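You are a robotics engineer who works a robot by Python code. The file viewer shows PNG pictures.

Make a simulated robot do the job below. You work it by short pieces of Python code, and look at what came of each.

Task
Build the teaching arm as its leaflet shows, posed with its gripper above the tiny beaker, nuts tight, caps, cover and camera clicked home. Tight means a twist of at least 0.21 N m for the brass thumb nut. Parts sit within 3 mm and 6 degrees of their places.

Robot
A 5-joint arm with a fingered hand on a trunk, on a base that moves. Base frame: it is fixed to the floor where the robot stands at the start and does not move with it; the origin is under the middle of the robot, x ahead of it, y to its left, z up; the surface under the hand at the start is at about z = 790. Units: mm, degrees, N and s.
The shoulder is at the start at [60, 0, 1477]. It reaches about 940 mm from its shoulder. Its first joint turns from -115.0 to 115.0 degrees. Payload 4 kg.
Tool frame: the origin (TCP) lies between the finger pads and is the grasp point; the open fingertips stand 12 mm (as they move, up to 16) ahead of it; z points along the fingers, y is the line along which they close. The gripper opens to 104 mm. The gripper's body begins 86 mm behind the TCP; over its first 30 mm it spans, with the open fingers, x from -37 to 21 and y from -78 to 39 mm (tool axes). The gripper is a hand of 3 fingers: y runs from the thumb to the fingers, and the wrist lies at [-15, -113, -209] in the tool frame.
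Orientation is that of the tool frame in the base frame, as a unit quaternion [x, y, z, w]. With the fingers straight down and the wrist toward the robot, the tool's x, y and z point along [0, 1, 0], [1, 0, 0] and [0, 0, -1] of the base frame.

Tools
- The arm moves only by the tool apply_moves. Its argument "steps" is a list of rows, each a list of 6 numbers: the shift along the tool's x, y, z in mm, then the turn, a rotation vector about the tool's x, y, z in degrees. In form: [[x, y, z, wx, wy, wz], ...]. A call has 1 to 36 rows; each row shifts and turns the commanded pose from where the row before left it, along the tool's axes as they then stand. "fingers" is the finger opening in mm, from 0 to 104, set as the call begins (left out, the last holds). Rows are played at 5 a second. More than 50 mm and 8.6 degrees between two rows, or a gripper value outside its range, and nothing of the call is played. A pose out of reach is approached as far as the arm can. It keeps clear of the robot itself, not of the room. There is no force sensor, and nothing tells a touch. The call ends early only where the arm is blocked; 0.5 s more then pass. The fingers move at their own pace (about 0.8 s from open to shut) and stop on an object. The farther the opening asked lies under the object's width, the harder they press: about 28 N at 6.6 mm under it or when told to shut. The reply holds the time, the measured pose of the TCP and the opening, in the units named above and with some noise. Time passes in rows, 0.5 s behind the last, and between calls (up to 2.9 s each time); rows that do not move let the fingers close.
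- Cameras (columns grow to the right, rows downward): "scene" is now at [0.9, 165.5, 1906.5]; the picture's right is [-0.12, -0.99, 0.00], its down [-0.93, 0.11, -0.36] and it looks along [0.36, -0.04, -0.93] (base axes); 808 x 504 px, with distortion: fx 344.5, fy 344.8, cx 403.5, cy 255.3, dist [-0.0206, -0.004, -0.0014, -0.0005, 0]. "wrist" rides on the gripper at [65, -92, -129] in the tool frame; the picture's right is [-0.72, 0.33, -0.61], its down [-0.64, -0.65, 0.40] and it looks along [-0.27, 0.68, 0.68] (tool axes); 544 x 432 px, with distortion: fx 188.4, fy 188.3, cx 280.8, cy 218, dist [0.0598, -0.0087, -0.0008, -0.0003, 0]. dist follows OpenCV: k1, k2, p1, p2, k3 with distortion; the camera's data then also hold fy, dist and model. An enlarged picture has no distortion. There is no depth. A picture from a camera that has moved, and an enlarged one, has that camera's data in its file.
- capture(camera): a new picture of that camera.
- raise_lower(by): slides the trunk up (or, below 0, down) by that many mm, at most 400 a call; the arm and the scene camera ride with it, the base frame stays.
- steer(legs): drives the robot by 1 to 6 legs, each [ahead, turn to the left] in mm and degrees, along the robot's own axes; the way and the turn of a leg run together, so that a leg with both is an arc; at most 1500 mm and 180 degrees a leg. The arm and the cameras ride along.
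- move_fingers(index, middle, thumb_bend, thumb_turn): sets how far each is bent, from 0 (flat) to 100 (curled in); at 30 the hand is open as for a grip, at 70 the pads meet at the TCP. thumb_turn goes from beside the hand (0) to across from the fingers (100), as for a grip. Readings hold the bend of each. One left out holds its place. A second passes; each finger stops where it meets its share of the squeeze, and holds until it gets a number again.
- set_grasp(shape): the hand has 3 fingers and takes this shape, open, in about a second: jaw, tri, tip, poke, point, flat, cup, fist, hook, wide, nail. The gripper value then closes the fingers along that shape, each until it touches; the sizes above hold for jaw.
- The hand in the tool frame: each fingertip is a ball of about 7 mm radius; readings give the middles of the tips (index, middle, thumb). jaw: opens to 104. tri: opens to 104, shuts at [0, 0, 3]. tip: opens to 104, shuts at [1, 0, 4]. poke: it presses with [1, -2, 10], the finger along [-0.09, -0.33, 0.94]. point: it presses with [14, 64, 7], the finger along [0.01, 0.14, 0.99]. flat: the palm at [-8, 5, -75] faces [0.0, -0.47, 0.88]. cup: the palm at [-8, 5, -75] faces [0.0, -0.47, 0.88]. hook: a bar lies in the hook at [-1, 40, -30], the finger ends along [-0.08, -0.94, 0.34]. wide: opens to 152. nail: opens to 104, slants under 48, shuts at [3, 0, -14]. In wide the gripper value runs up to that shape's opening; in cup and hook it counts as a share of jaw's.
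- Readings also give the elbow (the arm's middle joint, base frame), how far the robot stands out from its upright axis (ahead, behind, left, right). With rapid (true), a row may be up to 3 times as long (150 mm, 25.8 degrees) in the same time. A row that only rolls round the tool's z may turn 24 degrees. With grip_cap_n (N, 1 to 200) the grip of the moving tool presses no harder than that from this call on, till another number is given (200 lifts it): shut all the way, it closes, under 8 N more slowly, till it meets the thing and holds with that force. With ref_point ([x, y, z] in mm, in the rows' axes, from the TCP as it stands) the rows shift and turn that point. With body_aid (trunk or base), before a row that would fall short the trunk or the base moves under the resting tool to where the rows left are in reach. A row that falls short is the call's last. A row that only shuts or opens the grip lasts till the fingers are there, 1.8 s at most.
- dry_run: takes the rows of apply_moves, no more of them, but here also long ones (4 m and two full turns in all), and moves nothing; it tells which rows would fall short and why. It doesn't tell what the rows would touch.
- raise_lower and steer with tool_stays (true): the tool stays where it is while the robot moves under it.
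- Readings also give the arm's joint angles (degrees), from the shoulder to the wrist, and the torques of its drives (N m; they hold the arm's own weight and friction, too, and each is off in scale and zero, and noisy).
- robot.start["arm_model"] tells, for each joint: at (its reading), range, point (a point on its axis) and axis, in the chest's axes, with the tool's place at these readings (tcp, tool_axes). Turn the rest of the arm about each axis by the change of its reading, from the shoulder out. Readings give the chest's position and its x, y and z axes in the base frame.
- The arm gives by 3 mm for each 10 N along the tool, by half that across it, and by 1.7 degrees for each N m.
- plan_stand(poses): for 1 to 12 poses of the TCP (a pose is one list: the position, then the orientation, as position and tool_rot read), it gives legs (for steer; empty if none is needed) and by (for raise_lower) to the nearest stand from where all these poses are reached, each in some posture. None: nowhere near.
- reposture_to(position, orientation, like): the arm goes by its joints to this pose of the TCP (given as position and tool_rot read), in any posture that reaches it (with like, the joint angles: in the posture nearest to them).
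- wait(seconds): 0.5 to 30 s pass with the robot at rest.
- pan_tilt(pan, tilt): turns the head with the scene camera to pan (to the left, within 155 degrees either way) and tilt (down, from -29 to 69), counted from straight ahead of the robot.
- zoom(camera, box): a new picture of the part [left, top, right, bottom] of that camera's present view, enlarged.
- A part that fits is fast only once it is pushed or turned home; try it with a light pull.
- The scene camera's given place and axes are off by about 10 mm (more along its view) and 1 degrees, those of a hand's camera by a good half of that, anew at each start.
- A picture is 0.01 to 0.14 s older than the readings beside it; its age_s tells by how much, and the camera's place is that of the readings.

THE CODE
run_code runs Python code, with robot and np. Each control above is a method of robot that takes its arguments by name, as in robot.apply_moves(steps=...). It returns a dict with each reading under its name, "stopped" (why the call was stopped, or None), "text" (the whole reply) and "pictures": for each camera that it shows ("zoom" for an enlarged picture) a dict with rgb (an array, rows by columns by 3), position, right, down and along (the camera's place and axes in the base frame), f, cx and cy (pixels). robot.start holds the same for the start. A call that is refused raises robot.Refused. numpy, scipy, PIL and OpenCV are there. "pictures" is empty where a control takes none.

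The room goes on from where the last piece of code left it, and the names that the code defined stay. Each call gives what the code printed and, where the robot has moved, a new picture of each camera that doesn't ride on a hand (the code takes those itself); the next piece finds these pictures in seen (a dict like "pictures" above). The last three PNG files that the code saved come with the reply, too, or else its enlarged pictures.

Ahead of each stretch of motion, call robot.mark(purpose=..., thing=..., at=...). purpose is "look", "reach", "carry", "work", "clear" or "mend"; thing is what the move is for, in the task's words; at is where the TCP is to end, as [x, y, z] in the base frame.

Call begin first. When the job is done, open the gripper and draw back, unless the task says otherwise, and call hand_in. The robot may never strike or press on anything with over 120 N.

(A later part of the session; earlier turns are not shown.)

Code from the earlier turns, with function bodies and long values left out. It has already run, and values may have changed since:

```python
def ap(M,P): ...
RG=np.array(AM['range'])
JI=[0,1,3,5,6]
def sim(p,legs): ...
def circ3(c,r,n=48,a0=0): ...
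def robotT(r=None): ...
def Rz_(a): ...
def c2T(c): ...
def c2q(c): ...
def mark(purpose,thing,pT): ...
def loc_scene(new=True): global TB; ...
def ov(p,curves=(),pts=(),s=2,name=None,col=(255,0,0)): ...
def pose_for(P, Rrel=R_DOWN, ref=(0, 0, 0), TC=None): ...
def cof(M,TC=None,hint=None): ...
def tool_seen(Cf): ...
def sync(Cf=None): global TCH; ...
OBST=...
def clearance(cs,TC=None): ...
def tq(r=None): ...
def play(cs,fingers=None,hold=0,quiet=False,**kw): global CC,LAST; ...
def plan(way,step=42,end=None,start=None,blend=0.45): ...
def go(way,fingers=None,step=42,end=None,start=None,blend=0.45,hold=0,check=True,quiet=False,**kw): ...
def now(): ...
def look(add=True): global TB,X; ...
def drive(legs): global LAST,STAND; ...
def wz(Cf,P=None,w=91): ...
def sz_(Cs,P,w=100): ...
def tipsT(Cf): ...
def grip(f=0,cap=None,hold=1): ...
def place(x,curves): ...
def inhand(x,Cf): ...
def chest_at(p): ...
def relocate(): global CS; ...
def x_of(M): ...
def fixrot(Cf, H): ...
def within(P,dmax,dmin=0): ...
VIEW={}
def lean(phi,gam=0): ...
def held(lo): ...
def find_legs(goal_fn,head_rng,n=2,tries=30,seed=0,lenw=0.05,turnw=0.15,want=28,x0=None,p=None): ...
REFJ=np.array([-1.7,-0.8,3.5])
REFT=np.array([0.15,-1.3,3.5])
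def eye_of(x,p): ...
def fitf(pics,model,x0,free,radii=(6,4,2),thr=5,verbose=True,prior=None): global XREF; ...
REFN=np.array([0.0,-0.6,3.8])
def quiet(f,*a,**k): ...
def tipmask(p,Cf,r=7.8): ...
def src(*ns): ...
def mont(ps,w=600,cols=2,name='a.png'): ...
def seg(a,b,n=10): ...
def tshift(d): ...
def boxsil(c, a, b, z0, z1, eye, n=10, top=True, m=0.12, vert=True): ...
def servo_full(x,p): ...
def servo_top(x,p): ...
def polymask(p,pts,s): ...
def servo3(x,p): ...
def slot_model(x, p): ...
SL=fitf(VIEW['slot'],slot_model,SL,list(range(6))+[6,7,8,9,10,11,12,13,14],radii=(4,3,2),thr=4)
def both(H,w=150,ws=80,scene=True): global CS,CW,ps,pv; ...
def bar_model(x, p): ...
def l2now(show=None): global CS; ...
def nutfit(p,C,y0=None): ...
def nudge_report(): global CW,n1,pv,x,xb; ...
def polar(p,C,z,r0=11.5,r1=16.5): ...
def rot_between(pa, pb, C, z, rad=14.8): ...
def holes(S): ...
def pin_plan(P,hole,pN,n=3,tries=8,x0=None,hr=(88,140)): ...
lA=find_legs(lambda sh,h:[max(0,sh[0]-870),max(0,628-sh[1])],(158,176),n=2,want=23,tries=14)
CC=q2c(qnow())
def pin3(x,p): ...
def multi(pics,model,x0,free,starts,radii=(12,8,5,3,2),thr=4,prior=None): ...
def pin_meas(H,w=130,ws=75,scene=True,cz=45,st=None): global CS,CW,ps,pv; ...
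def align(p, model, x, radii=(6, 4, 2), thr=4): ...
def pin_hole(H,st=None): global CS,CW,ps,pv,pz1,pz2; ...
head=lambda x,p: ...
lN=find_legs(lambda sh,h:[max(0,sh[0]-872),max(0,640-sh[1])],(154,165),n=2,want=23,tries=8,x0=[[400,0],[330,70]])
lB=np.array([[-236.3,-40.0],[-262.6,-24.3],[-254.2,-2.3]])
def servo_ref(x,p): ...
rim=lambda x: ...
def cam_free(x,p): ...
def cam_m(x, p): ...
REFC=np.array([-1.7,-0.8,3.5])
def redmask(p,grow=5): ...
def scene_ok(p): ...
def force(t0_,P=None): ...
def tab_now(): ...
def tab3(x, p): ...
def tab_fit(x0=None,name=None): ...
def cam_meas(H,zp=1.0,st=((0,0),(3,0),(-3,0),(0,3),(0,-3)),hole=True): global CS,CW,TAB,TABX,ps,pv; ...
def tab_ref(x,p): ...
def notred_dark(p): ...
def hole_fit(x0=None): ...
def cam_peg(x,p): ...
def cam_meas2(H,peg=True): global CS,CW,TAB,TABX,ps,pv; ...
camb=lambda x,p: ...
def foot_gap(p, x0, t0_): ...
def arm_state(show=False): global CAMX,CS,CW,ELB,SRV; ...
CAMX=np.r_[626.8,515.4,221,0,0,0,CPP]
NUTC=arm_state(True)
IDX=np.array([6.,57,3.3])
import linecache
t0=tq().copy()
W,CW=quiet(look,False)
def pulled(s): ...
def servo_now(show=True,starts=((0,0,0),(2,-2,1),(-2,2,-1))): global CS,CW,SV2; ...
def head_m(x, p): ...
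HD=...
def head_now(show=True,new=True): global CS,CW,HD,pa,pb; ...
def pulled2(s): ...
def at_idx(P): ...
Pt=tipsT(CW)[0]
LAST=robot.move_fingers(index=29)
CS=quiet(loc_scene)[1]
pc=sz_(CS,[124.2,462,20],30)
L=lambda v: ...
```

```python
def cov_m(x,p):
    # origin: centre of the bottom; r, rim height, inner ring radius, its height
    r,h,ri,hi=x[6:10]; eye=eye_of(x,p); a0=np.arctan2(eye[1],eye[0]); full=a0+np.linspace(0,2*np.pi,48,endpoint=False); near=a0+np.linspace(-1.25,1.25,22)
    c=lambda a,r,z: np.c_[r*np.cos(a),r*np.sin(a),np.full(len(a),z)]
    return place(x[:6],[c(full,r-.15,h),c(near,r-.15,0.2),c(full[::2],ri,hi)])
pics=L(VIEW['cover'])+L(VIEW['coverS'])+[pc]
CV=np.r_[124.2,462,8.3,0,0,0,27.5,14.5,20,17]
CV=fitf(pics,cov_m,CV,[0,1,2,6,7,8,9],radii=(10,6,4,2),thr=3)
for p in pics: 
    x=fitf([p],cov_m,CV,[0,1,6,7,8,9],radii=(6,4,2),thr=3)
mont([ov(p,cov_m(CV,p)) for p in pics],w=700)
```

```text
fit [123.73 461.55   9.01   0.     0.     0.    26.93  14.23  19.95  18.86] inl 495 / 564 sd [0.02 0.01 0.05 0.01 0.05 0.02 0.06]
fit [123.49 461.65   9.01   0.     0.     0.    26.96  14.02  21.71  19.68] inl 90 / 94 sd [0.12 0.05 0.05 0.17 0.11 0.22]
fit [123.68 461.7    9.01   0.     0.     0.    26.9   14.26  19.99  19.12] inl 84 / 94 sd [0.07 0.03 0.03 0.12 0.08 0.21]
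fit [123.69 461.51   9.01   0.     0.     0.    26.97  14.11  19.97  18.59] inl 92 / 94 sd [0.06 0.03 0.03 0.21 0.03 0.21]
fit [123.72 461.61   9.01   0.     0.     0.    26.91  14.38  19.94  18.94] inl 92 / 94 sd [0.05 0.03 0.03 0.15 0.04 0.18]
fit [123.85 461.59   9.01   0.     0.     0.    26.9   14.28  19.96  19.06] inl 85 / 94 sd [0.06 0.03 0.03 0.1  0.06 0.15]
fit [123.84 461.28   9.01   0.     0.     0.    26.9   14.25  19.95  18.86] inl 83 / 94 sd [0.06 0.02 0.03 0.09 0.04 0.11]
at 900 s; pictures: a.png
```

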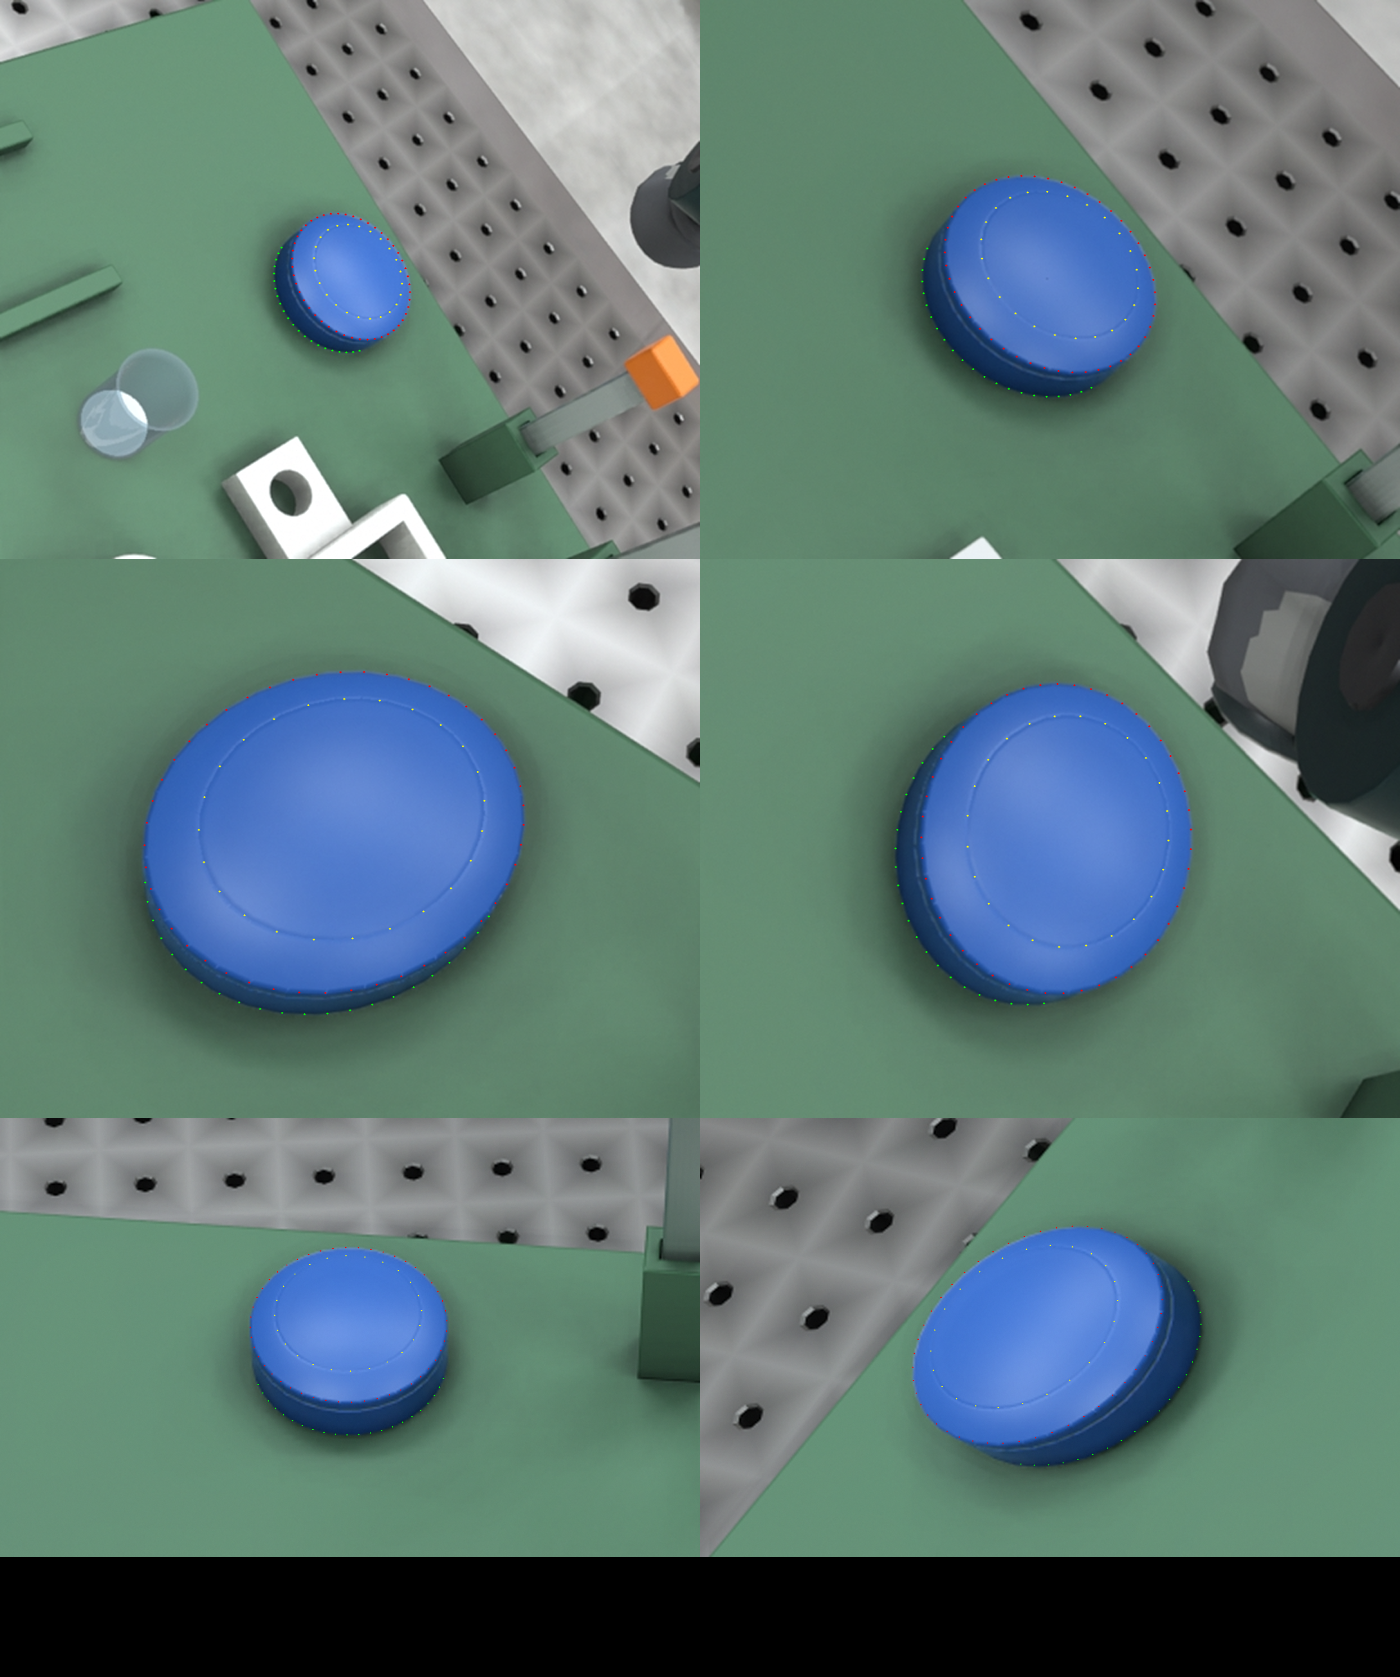

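```python
print(REFJ,REFC,REFT,REFN,RG[JI])
Gv=np.r_[CV[:2],19.2]
lV=find_legs(within(Gv,692),(170,205),n=2,want=24,tries=14,x0=[[150,10],[250,80]]); pV=sim(robotT(),lV)[-1]
TCv=chest_at(pV); Mv=pose_for(Gv,lean(0,-0.9),REFJ,TCv); cv_=cof(Mv,TCv); print(cv_,np.hypot(cv_[1],cv_[2]),c2q(cv_),clearance([cv_],TCv))
def goalF(sh,h):
    d=lambda P: np.hypot(*(np.array(P)-sh))
    return [max(0,d([608.8,1078.8])-670),max(0,395-d([802,607]))]
lF=find_legs(goalF,(150,235),n=2,want=24,tries=12,p=pV,x0=[[-200,30],[-200,0]]); pF=sim(pV,lF)[-1]; TCf=chest_at(pF)
for nm,P in (('shaft',[673,531,240]),('elbow',[802,607,212]),('main',[686,670,185]),('capA',[805,1101,18]),('capB',[609,1079,18])):
    c=cof(pose_for(np.array(P,float),lean(0,-0.9),REFJ,TCf),TCf); print(nm,c,c2q(c),'%.0f'%np.hypot(c[1],c[2]))
```

```text
[-1.7 -0.8  3.5] [-1.7 -0.8  3.5] [ 0.15 -1.3   3.5 ] [ 0.  -0.6  3.8] [[-112.  112.]
 [ -18.  155.]
 [   2.  147.]
 [-115.  115.]
 [-172.  172.]]
legs [[190.3, 33.7], [187.2, 35.1]] ({'leg': 24, 'column': 24, 'bench': 149}, array([869.72, 540.86, 172.19])) miss [0.09 0.  ]
[  13.96  575.94 -306.28  142.1     0.  ] 652.3123789210396 [-13.96  90.36  54.06  -2.32   0.  ] {}
legs [[-185.7, 49.3], [-250.7, 8.2]] ({'leg': 25, 'column': 39, 'bench': 60}, array([1217.38,  771.81,  229.63])) miss [0.06 0.09]
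shaft [-29.95 425.67 -85.48 142.1   -0.  ] [ 29.95  41.94 115.42 -15.26  -0.  ] 434
elbow [ -34.02  278.65 -113.48  142.1     0.  ] [ 34.02  38.77 141.29 -37.96   0.  ] 301
main [ -44.68  379.49 -140.48  142.1     0.  ] [ 44.68  47.68 121.48 -27.07   0.  ] 405
capA [  83.81 -413.02 -307.48  217.9   180.  ] [-83.81 183.42  97.27 -62.79 180.  ] 515
capB [ -82.56  553.84 -307.48  142.1    -0.  ] [82.56 87.31 62.02 -7.23 -0.  ] 633
at 900 s; pictures: none, as the robot has not moved
```

```python
SRV=np.array([673.3,531.0]); u2=Rz_(-149.2)[:2,0]; nn=np.array([u2[1],-u2[0]]); CAMX[:2]=SRV+42*u2; ELB=SRV-149.8*u2
OBST['servo']=np.vstack([place(np.r_[SRV,211,np.degrees(np.arctan2(nn[1],nn[0])),0,0],[np.array([(a,b,c) for a in np.linspace(-36,36,9) for b in (-19,0,19) for c in (0,-32)]+[(a,b,16) for a in (-27,-15,15,27) for b in (-10,10)]+[(0,0,25)])])[0],circ3(CAMX[:3],13,10)])
c1=cof(tshift([0,0,72])); c2=np.array([CC[0]-8,430,22,142.1,0.]); print(CC,c1,(TCH@c2T(c2))[:3,3])
cs=plan([c1,c2],step=42,start=14); print(len(cs),clearance(cs))
pts=sim(robotT(),[[a/8,t/8] for a,t in lV for _ in range(8)])
print(np.array([(chest_at(q_)@c2T(c2))[:3,3] for q_ in pts]).round()[::2]); print([clearance([c2],chest_at(q_)) for q_ in pts[::3]])
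```

```text
[  50.79  331.25 -159.64  137.81   30.61] [ 50.79 331.25 -87.64 137.81  30.61] [659.36 648.39 350.99]
8 {'post': (84, 'palm'), 'link1': (74, 'palm'), 'link2': (22, 'palm'), 'servo': (5, 'palm')}
[[623. 637. 351.]
 [565. 604. 351.]
 [512. 564. 351.]
 [466. 516. 351.]
 [427. 459. 351.]
 [398. 395. 351.]
 [380. 328. 351.]
 [371. 258. 351.]]
[{}, {}, {}, {}, {}, {}]
at 900 s; pictures: none, as the robot has not moved
```

```python
print([clearance([c]).get('servo') for c in cs])
mark('clear','teaching arm',(TCH@c2T(c2))[:3,3])
play(cs,quiet=True)
p3=arm_state(True)
```

```text
[(5, 'palm'), (20, 'palm'), (46, 'palm'), (81, 'palm'), (111, 'palm'), None, None, None]
camera [638.12 509.46 221.5 ] elbow [801.53 609.51] link1 -27.84 link2 -148.52 rel -120.68 nut yaw 29.3 servo - beaker [4.64 0.89] [' 166 / 240']
at 902 s; pictures: scene, a.png
```

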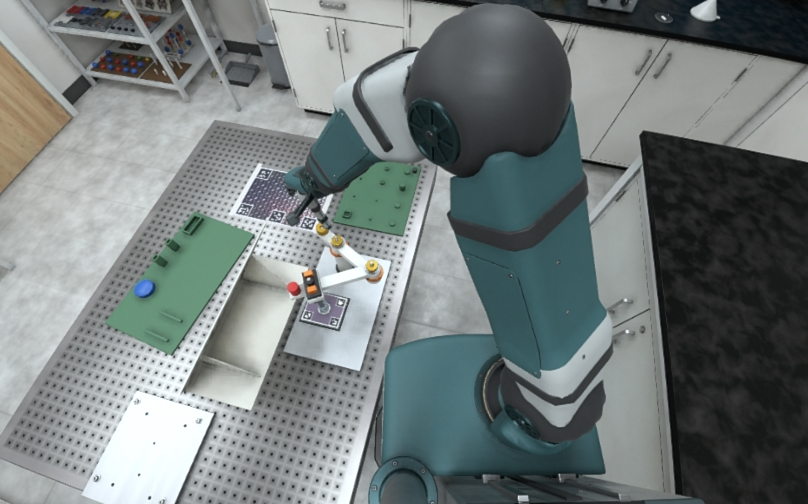

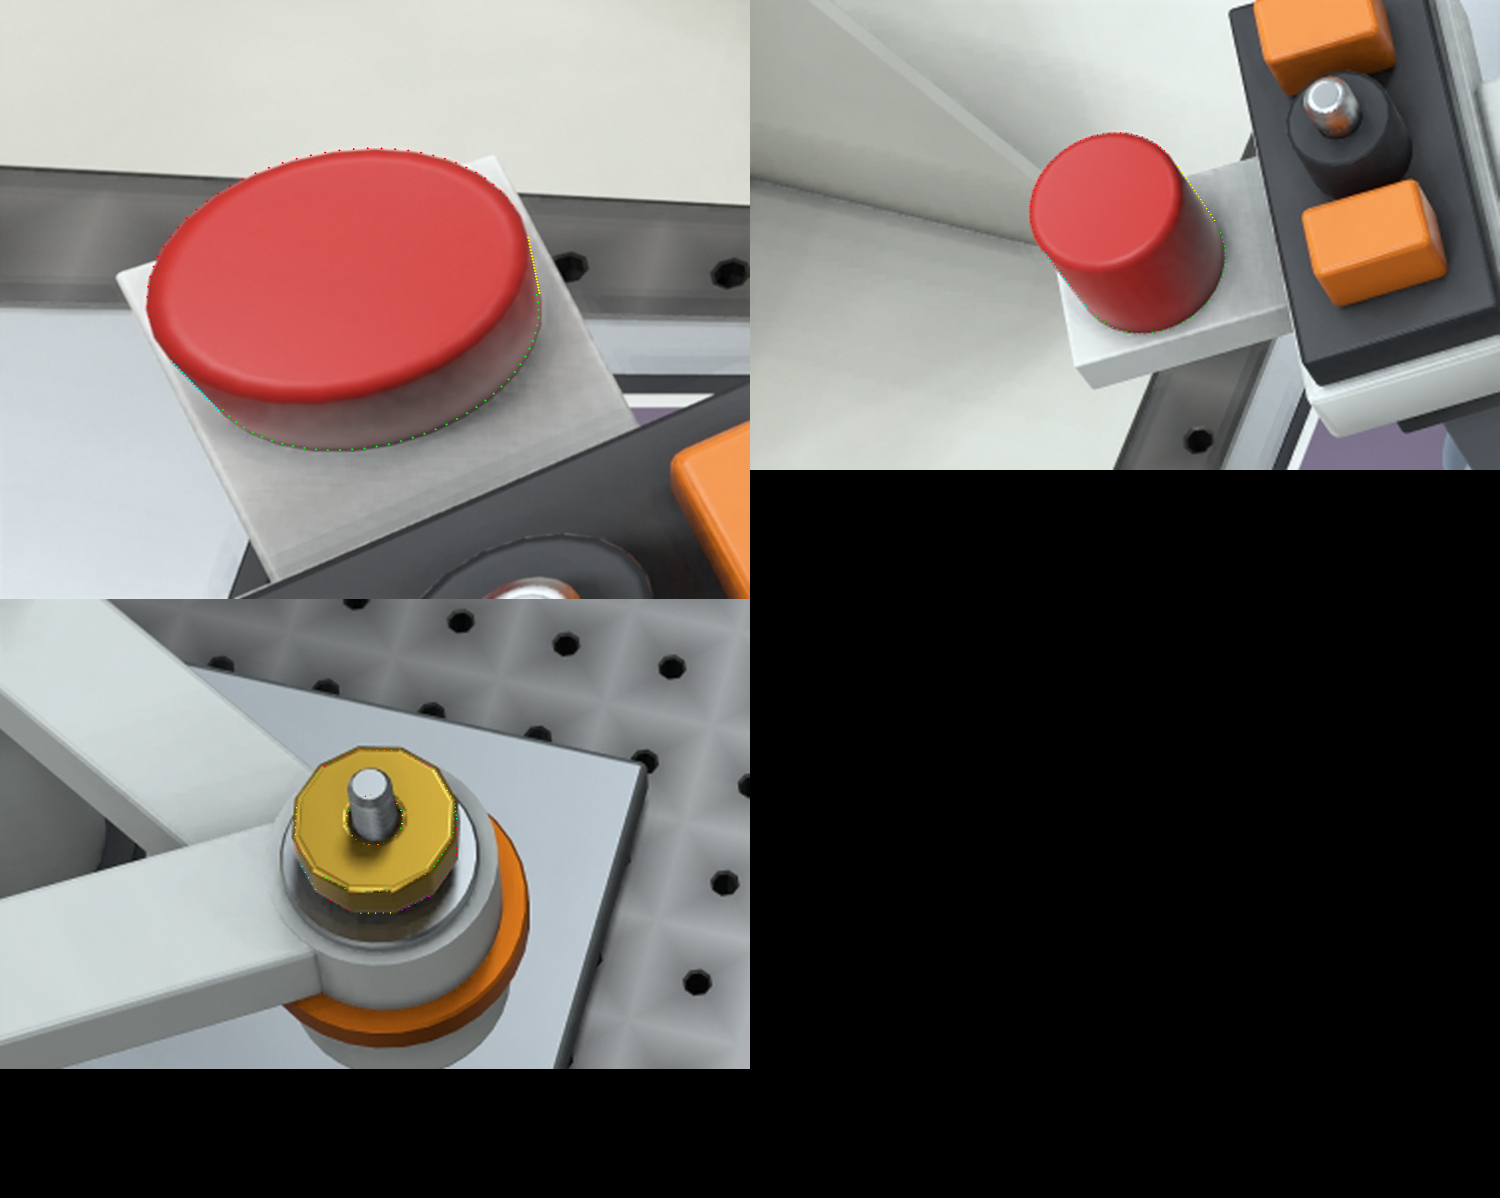

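```python
print('nut turned',rot_between(NUTC,p3,np.r_[797.53,602.79],217))
HD[:4]=[673.9,531.4,211.4,-58.5]
pa=wz(CW,HD[:3]+[-8,-4,10],150); pb=sz_(CS,HD[:3]+[-8,-4,0],40); VIEW['head']=[pa,pb]; VIEW['nuts2']=[p3,sz_(CS,[686.25,670.4,188],26)]
def head2(x,p):
    a,b,zs,rs,rb,zb,dc,zc=x[6:14]; eye=eye_of(x,p); ha,hb,hz,hx=x[14:18]
    cv=[circ3([0,0,zs],rs,20),circ3([0,0,zb],rb,24)]
    for sg in (-1,1): cv+=[c+[sg*hx,0,0] for c in boxsil([0,0],ha,hb,hz-15,hz,eye-[sg*hx,0,0],n=6,m=0.25)]
    cv+=[seg([-33,-b/2,-0.3],[33,-b/2,-0.3],14),seg([a/2-.3,-14,-0.3],[a/2-.3,14,-0.3],10)]
    e=eye-np.array([0,-dc,0]); r,h=CAMX[6:8]; a0=np.arctan2(e[1],e[0]); far=a0+np.pi+np.linspace(-1.3,1.3,16); near=a0+np.linspace(-1.25,1.25,16)
    cv+=[np.c_[(r-.25)*np.cos(far),(r-.25)*np.sin(far)-dc,np.full(16,zc-.25)],np.c_[(r-.25)*np.cos(near),(r-.25)*np.sin(near)-dc,np.full(16,zc-h+.25)]]
    return place(x[:6],cv)
H2=np.r_[HD,12,19.7,17,21]
H2=multi([pa,pb],head2,H2,[0,1,2,3,8,9,10,11,12,13,16,17],[np.zeros(6)],radii=(8,6,4,2),prior=[3,3,1,2,1,1,1,1,.5,.5,.5,.5,.5,.5,1,1,1,1])
mont([ov(pa,head2(H2,pa)),ov(pb,head2(H2,pb))],w=780)
```

```text
nut turned [4.   6.69 4.61]
fit [673.81 530.85 214.13 -57.43   0.     0.    69.57  32.65  23.9    3.     8.25  14.19  41.3    9.72  12.    19.7   14.01  20.83] inl 296 / 344 sd [0.02 0.01 0.1  0.04 0.12 0.02 0.02 0.12 0.04 0.12 0.12 0.02]
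at 902 s; pictures: a.png
```

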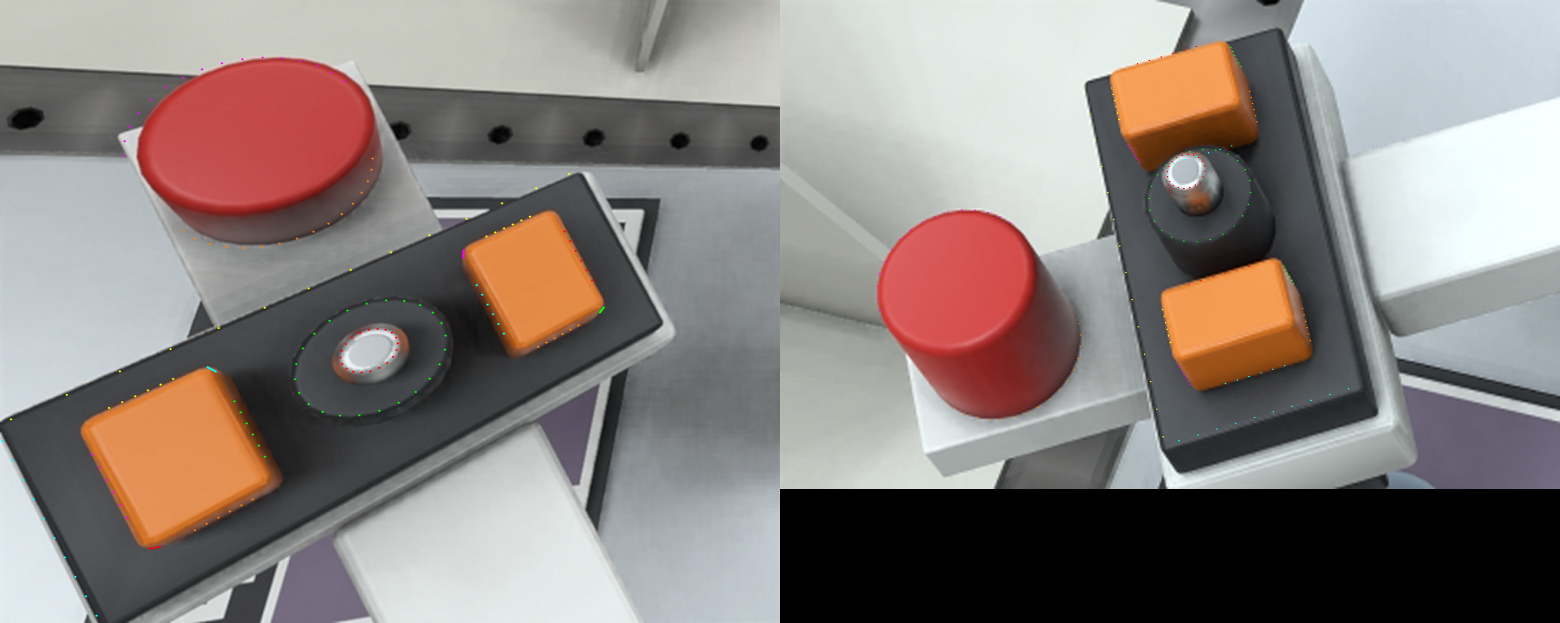

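```python
Pn=H2[:3]+np.r_[Rz_(H2[3])[:2,0]*34,-10]
pz=sz_(CS,Pn,24); print(SL); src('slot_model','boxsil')
mont([pz,VIEW['servoIn'][1],VIEW['servoIn'][0],sz_(CS,[673,531,140],75)],w=780)
```

```text
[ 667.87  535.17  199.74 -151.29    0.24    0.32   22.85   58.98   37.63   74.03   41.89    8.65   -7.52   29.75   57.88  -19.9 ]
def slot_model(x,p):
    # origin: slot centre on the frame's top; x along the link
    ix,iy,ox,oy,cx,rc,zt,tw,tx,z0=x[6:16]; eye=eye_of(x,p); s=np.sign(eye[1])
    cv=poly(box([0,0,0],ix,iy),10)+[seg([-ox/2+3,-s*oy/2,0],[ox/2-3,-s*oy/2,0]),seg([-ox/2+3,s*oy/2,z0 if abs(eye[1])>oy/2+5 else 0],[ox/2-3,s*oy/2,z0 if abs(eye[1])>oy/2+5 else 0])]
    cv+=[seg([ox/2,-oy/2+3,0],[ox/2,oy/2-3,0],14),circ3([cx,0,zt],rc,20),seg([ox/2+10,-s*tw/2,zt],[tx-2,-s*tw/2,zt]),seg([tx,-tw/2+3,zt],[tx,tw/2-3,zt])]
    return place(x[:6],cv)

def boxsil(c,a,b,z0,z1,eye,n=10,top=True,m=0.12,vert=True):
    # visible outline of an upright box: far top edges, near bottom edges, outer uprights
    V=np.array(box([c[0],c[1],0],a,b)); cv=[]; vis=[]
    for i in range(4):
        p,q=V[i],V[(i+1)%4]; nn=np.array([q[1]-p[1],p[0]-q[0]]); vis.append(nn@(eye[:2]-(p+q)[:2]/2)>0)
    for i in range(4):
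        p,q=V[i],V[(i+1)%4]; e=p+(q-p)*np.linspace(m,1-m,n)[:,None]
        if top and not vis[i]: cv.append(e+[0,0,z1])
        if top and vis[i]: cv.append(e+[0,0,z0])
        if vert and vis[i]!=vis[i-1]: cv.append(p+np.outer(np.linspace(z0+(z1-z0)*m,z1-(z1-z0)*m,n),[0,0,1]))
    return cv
at 902 s; pictures: a.png
```

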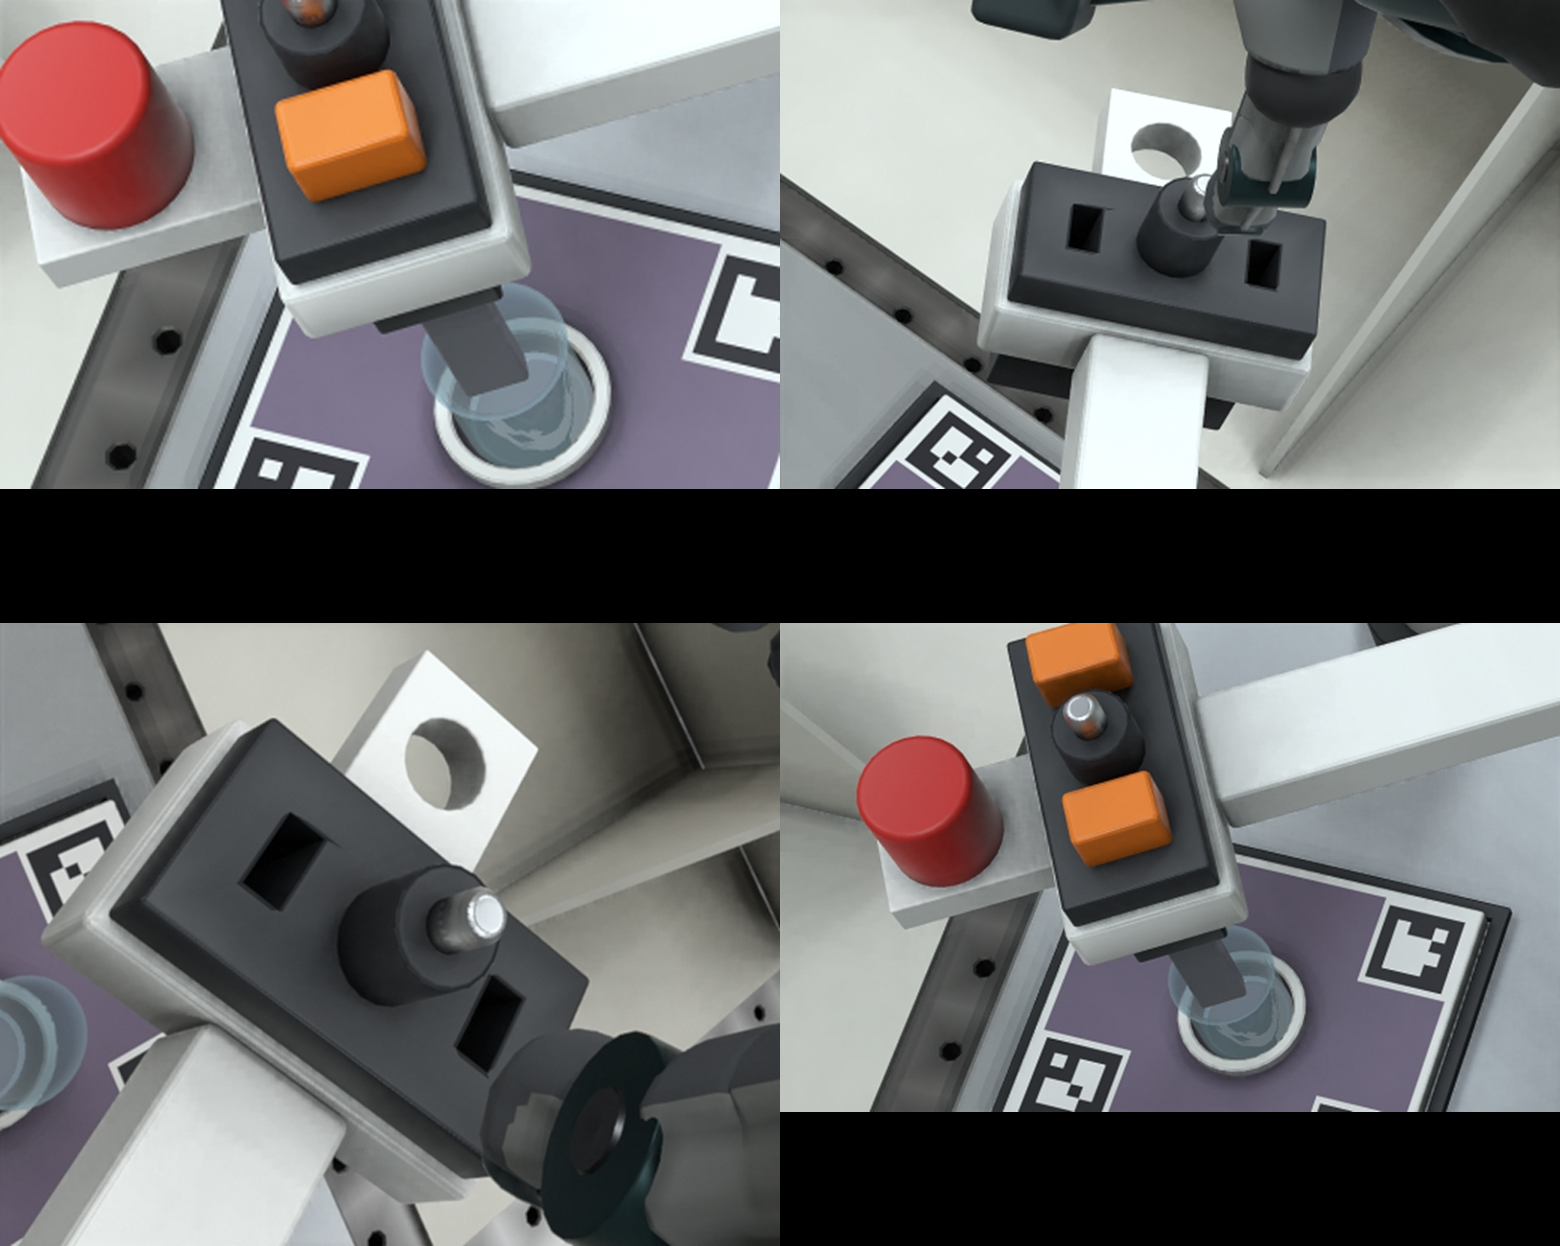

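```python
SRV=H2[:2].copy()
mark('reach','blue cover',Gv)
drive(lV); quiet(relocate); W,CW=quiet(look); print(robotT(),now()[:3,3])
Mh=pose_for(Gv+[0,0,40],lean(0,-0.9),REFJ); ch=cof(Mh); print(CC,ch)
mid=np.array([ch[0]+4,ch[1]-35,ch[2]+170,142.1,0]); print((TCH@c2T(mid))[:3,3])
cs=plan([mid,ch],step=48,end=18); print(len(cs),clearance(cs)); print(np.array([(TCH@c2T(c))[:3,3] for c in cs]).round())
```

```text
t 905.7 None {} [870.99 541.93 172.05]
robot [872.81 543.14 172.05] res [[-0.    0.03 -0.01  0.47  1.13 -0.53]
 [-0.06 -0.23  0.04  0.8  -0.48 -0.36]]
[873.   543.17 172.05] [374.48 230.72 350.17]
[ 42.79 430.    22.   142.1    0.  ] [  14.59  581.08 -265.45  142.1     0.  ]
[165.95 418.24 232.71]
12 {}
[[374. 231. 350.]
 [349. 245. 337.]
 [314. 267. 319.]
 [279. 294. 300.]
 [246. 323. 282.]
 [216. 354. 265.]
 [189. 386. 243.]
 [167. 413. 211.]
 [151. 432. 171.]
 [139. 444. 127.]
 [129. 453.  87.]
 [123. 460.  63.]]
at 906 s; pictures: scene, 5157_zoom.png, 5158_zoom.png, 5159_zoom.png
```

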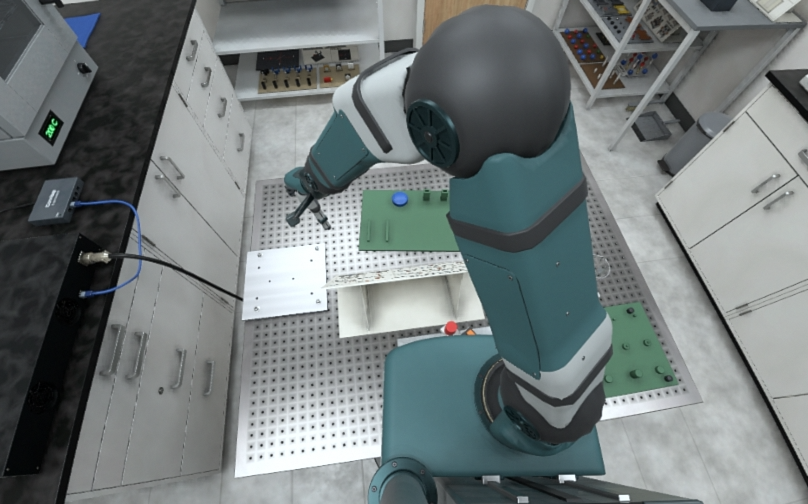

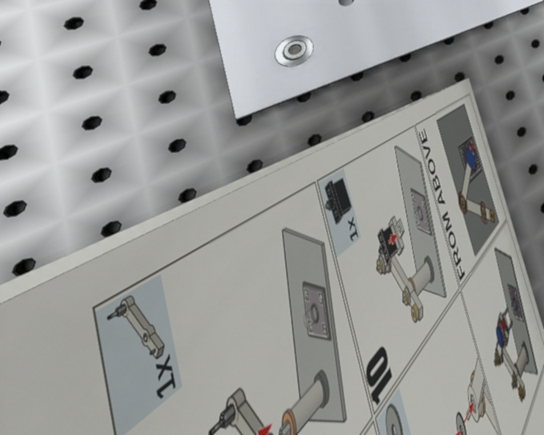

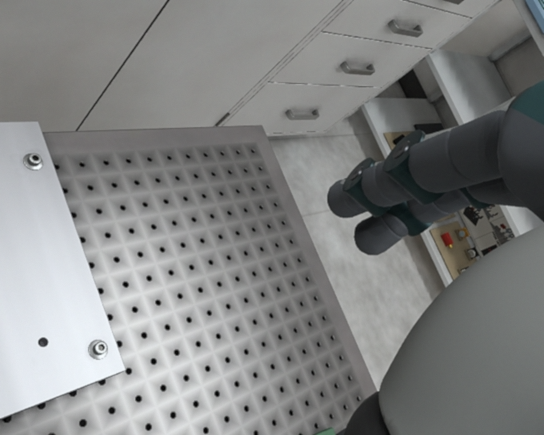

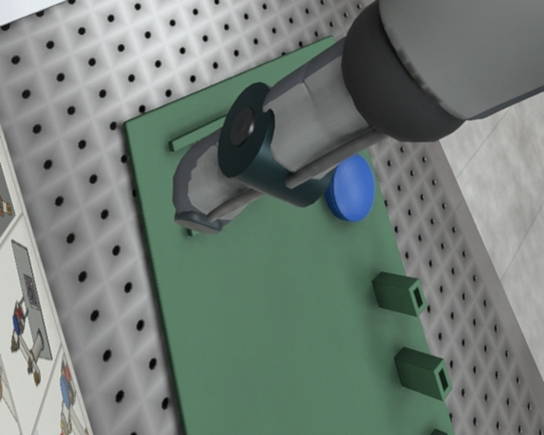

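```python
play(cs,fingers=72,grip_cap_n=26)
W,CW=quiet(look); print(tipsT(CW),LAST['shape'],LAST['bend'])
pv=wz(CW,CV[:3]+[0,0,20],130); pv['mask']=tipmask(pv,CW)
x=fitf([pv],cov_m,CV,[0,1],radii=(8,5,3,2),thr=3); ov(pv,cov_m(x,pv),name='a.png'); print(tool_seen(CW)[:3,3],now()[:3,3])
```

```text
t 908.5 rows 11 gap 71.7 dq [ 0.49 -0.63  1.32 -0.4  -0.8 ] tq [ -0.52 -16.26  -4.83  -0.81   0.05] tips [[5.5, 43.4, 4.1], [-10.9, 42.8, 4.8], [-0.6, -44.1, 3.1]]
[[ 80.4  450.56  61.97]
 [ 79.01 466.92  61.44]
 [166.54 467.16  62.03]] jaw [42.0, 42.0, 43.0, 99.0]
fit [123.6  461.42   9.01   0.     0.     0.    26.93  14.23  19.95  18.86] inl 77 / 94 sd [0.03 0.02]
[122.87 461.21  65.63] [122.87 461.21  65.63]
at 909 s; pictures: scene, a.png
```

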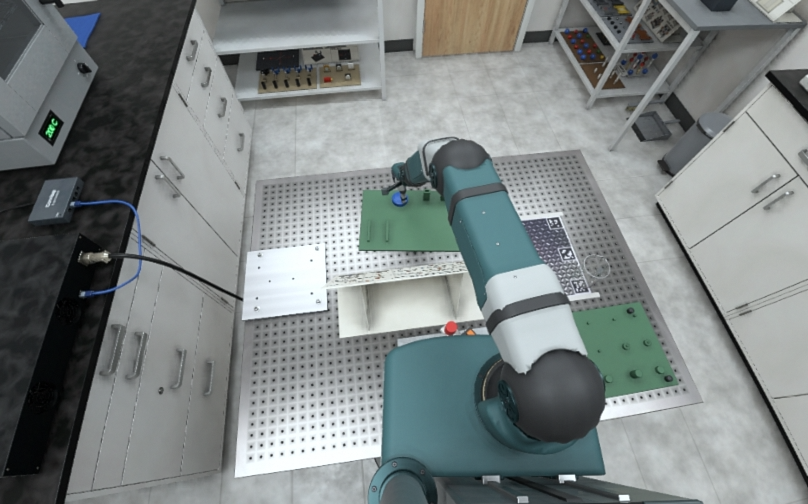

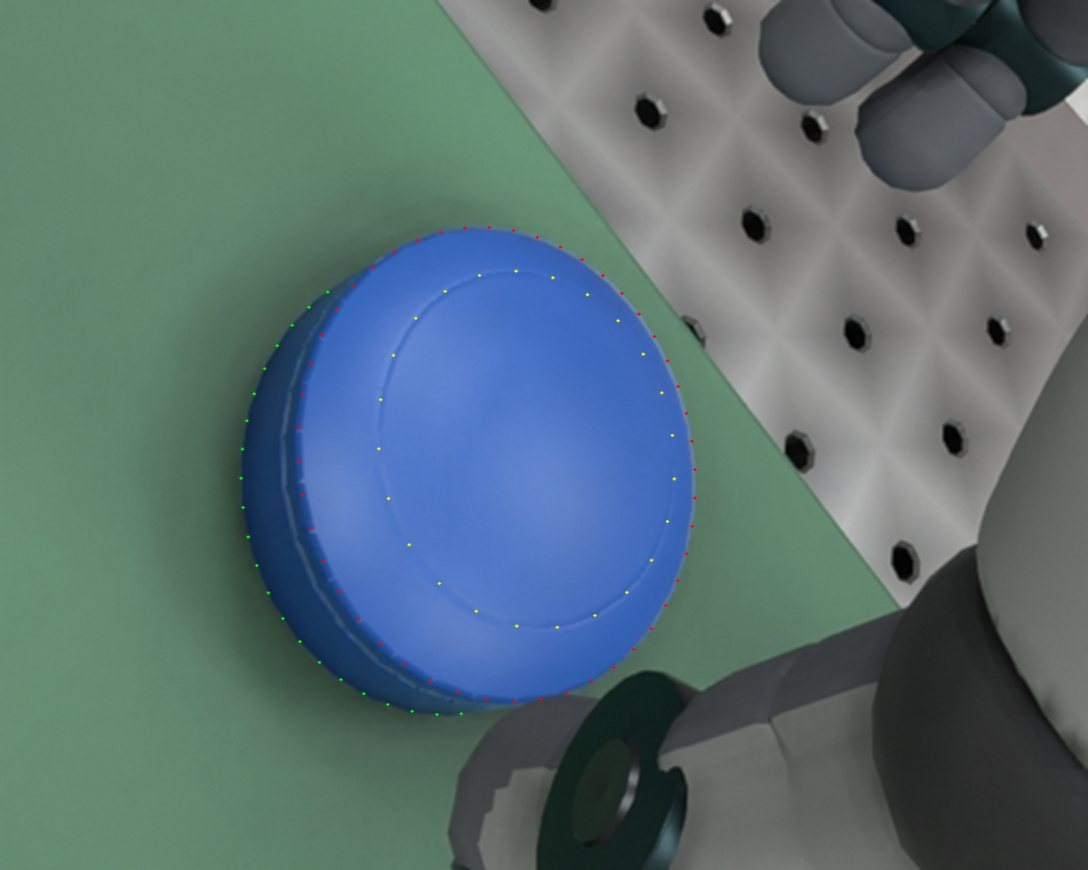

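```python
W,CW=quiet(look); tp=tipsT(CW); print(tp)
Gv=np.r_[x[:2],19.3]; Mg=pose_for(Gv,lean(0,-0.9),[-1.2,-0.5,3.9])
go([Mg],step=18,end=5,quiet=True,hold=1)
W,CW=quiet(look); tp=tipsT(CW); print(tp,tq())
pv=wz(CW,CV[:3]+[0,0,12],130); pv['mask']=tipmask(pv,CW)
x=fitf([pv],cov_m,CV,[0,1],radii=(8,5,3,2),thr=3); ov(pv,cov_m(x,pv),name='a.png')
```

```text
[[ 80.4  450.56  61.97]
 [ 79.01 466.91  61.44]
 [166.53 467.15  62.03]]
[[ 80.16 449.48  18.3 ]
 [ 78.75 465.83  17.76]
 [166.27 466.21  18.44]] [  0.09 -16.03  -4.77  -0.8    0.07]
fit [123.35 461.54   9.01   0.     0.     0.    26.93  14.23  19.95  18.86] inl 68 / 94 sd [0.03 0.02]
at 910 s; pictures: scene, a.png
```

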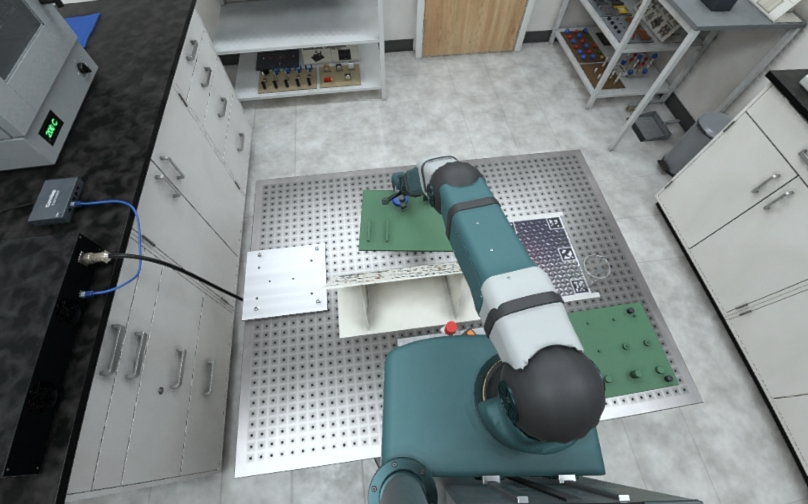

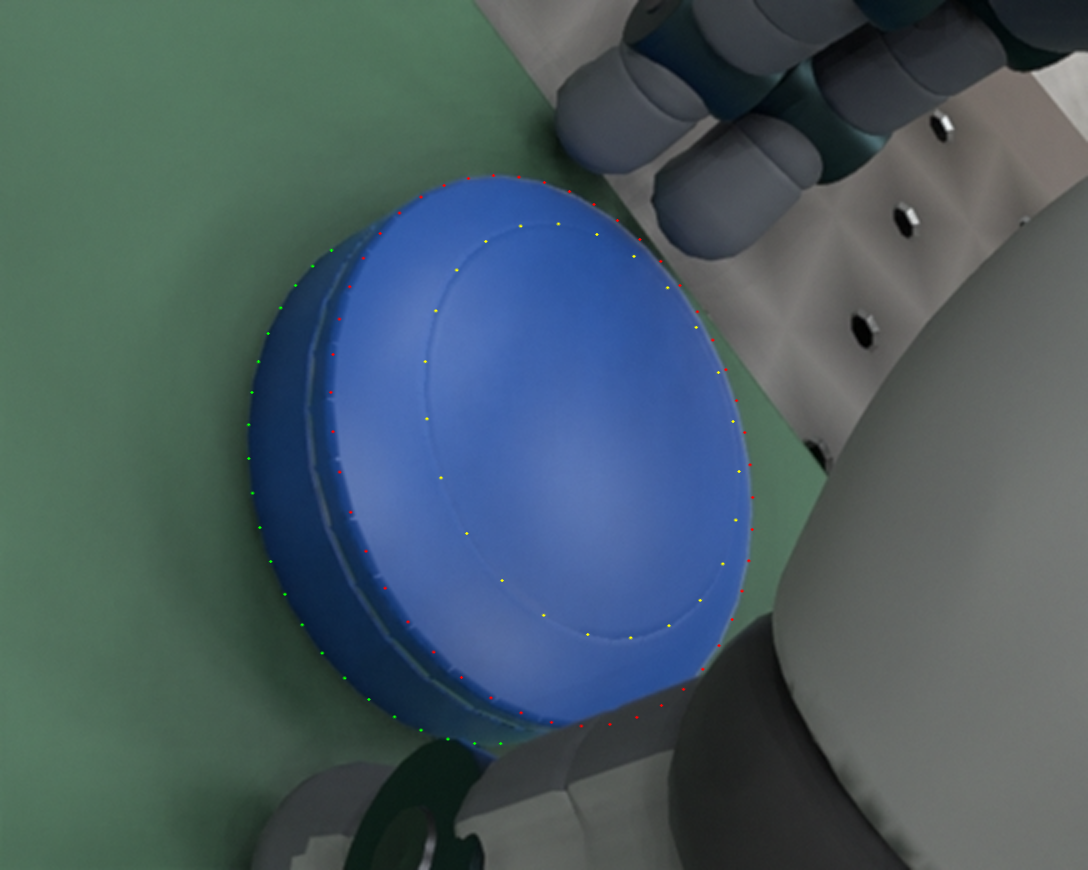

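```python
grip(30,26,hold=2)
W,CW=quiet(look); print(tipsT(CW))
pv=wz(CW,CV[:3]+[0,0,12],130); pv['mask']=tipmask(pv,CW)
x=fitf([pv],cov_m,CV,range(6),radii=(8,5,3,2),thr=3); ov(pv,cov_m(x,pv),name='a.png'); Hv=fixrot(CW,inhand(x,CW)); print(x_of(Hv))
```

```text
t 911.1 rows 2 gap 41.9 dq [ 0.48 -0.41  1.13 -0.42 -0.8 ] tq [ -0.17 -15.92  -5.12  -0.75   0.09] tips [[5.7, 30.0, 4.2], [-10.9, 28.8, 3.8], [0.1, -29.8, 2.5]]
[[ 93.63 450.96  17.71]
 [ 92.8  467.58  18.26]
 [152.32 463.81  18.84]]
fit [123.   461.29  10.35   5.85   0.06  -1.18  26.93  14.23  19.95  18.86] inl 49 / 94 sd [0.17 0.08 0.18 3.23 0.16 0.23]
[ -1.    -0.54  11.3   90.97  -0.07 177.92]
at 911 s; pictures: scene, a.png
```

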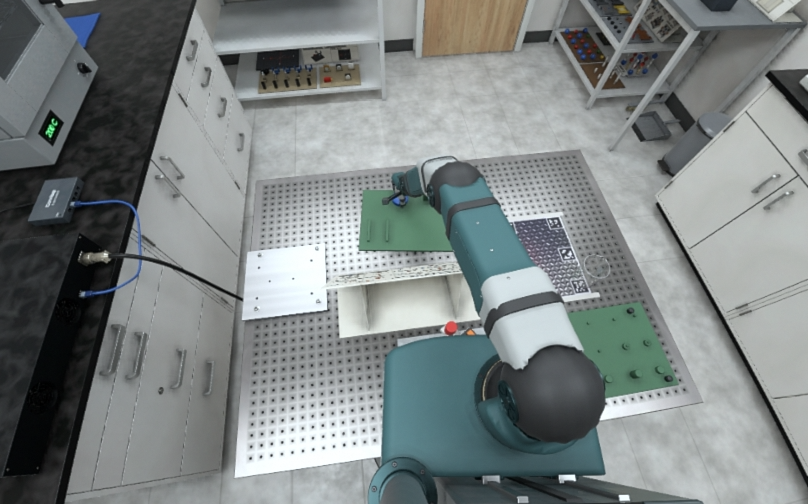

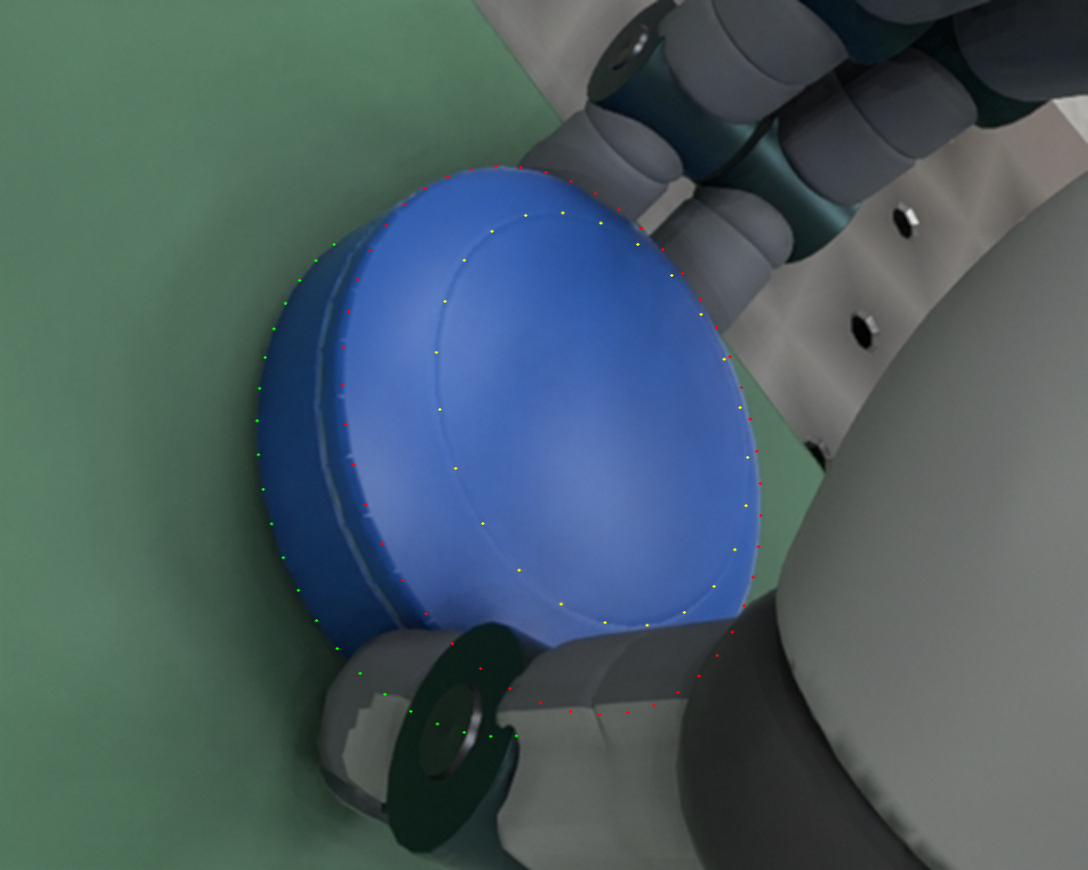

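```python
lF=find_legs(goalF,(150,235),n=2,want=24,tries=3,x0=lF); pF=sim(robotT(),lF)[-1]; TCf=chest_at(pF)
cq=cof(pose_for(np.r_[SRV,238+85],lean(0,-0.9),Hv[:3,3],TCf),TCf); print(cq)
c1=CC+[0,-8,70,0,0]; c2=np.array([CC[0]-14,520,-60,142.1,0])
cs=plan([c1,c2,cq],step=46,start=12); print(len(cs),clearance(cs)); print(np.array([ap(TCH@c2T(c),Hv[:3,3]) for c in cs]).round().tolist())
pts=sim(robotT(),[[a/8,t/8] for a,t in lF for _ in range(8)]); print(np.array([ap(chest_at(q_)@c2T(cq),Hv[:3,3]) for q_ in pts]).round().tolist())
```

```text
legs [[-184.3, 49.1], [-249.0, 8.1]] ({'leg': 28, 'column': 40, 'bench': 59}, array([1217.61,  771.61,  229.34])) miss [0.06 0.09]
[-29.68 424.56   4.77 142.1   -0.  ]
17 {}
[[123.0, 461.0, 10.0], [125.0, 462.0, 29.0], [129.0, 463.0, 61.0], [134.0, 481.0, 100.0], [141.0, 510.0, 131.0], [149.0, 540.0, 162.0], [158.0, 569.0, 193.0], [170.0, 600.0, 221.0], [184.0, 634.0, 244.0], [201.0, 670.0, 262.0], [221.0, 706.0, 275.0], [244.0, 742.0, 284.0], [269.0, 776.0, 292.0], [297.0, 808.0, 301.0], [328.0, 838.0, 310.0], [357.0, 862.0, 318.0], [376.0, 877.0, 323.0]]
[[365.0, 813.0, 323.0], [362.0, 756.0, 323.0], [365.0, 698.0, 323.0], [375.0, 642.0, 323.0], [390.0, 586.0, 323.0], [411.0, 532.0, 323.0], [438.0, 481.0, 323.0], [470.0, 434.0, 323.0], [496.0, 444.0, 323.0], [522.0, 455.0, 323.0], [548.0, 467.0, 323.0], [574.0, 479.0, 323.0], [599.0, 491.0, 323.0], [624.0, 504.0, 323.0], [649.0, 517.0, 323.0], [674.0, 531.0, 323.0]]
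at 911 s; pictures: none, as the robot has not moved
```

```python
mark('carry','blue cover',np.r_[SRV,262])
play(cs,quiet=True); held(36); print(LAST['finger_gap'],LAST['fingertips'])
drive(lF); held(36); quiet(relocate); W,CW=quiet(look); print(robotT(),now()[:3,3])
x0=np.r_[x_of(now()@Hv),CV[6:]]
pv=wz(CW,x0[:3]+[0,0,8],130); pv['mask']=tipmask(pv,CW)
x=fitf([pv],cov_m,x0,[0,1,2,4,5],radii=(8,5,3,2),thr=3); Hv=fixrot(CW,inhand(x,CW)); print(x_of(Hv))
pa=wz(CW,H2[:3]+[-8,-4,10],130); pa['mask']=tipmask(pa,CW)
mont([ov(pv,cov_m(x,pv)),ov(pa,head2(H2,pa))],w=780)
```

```text
41.7 [[5.7, 30.0, 4.2], [-10.9, 28.8, 3.8], [0.1, -29.8, 2.5]]
t 919.4 None {} [1210.64  778.77 -128.67]
robot [1212.1   776.86 -128.75] res [[ 0.01 -0.01 -0.01 -1.47  1.66 -0.99]
 [ 0.01 -0.07  0.06  0.46 -0.46  0.19]]
[1212.35  776.93 -128.75] [673.8  519.75 338.76]
fit [673.38 520.66 327.45  20.6   -0.29  -0.68  26.93  14.23  19.95  18.86] inl 53 / 94 sd [0.13 0.06 0.13 0.18 0.22]
[ -0.99  -0.13  11.31  90.97   0.28 178.42]
at 919 s; pictures: scene, a.png
```

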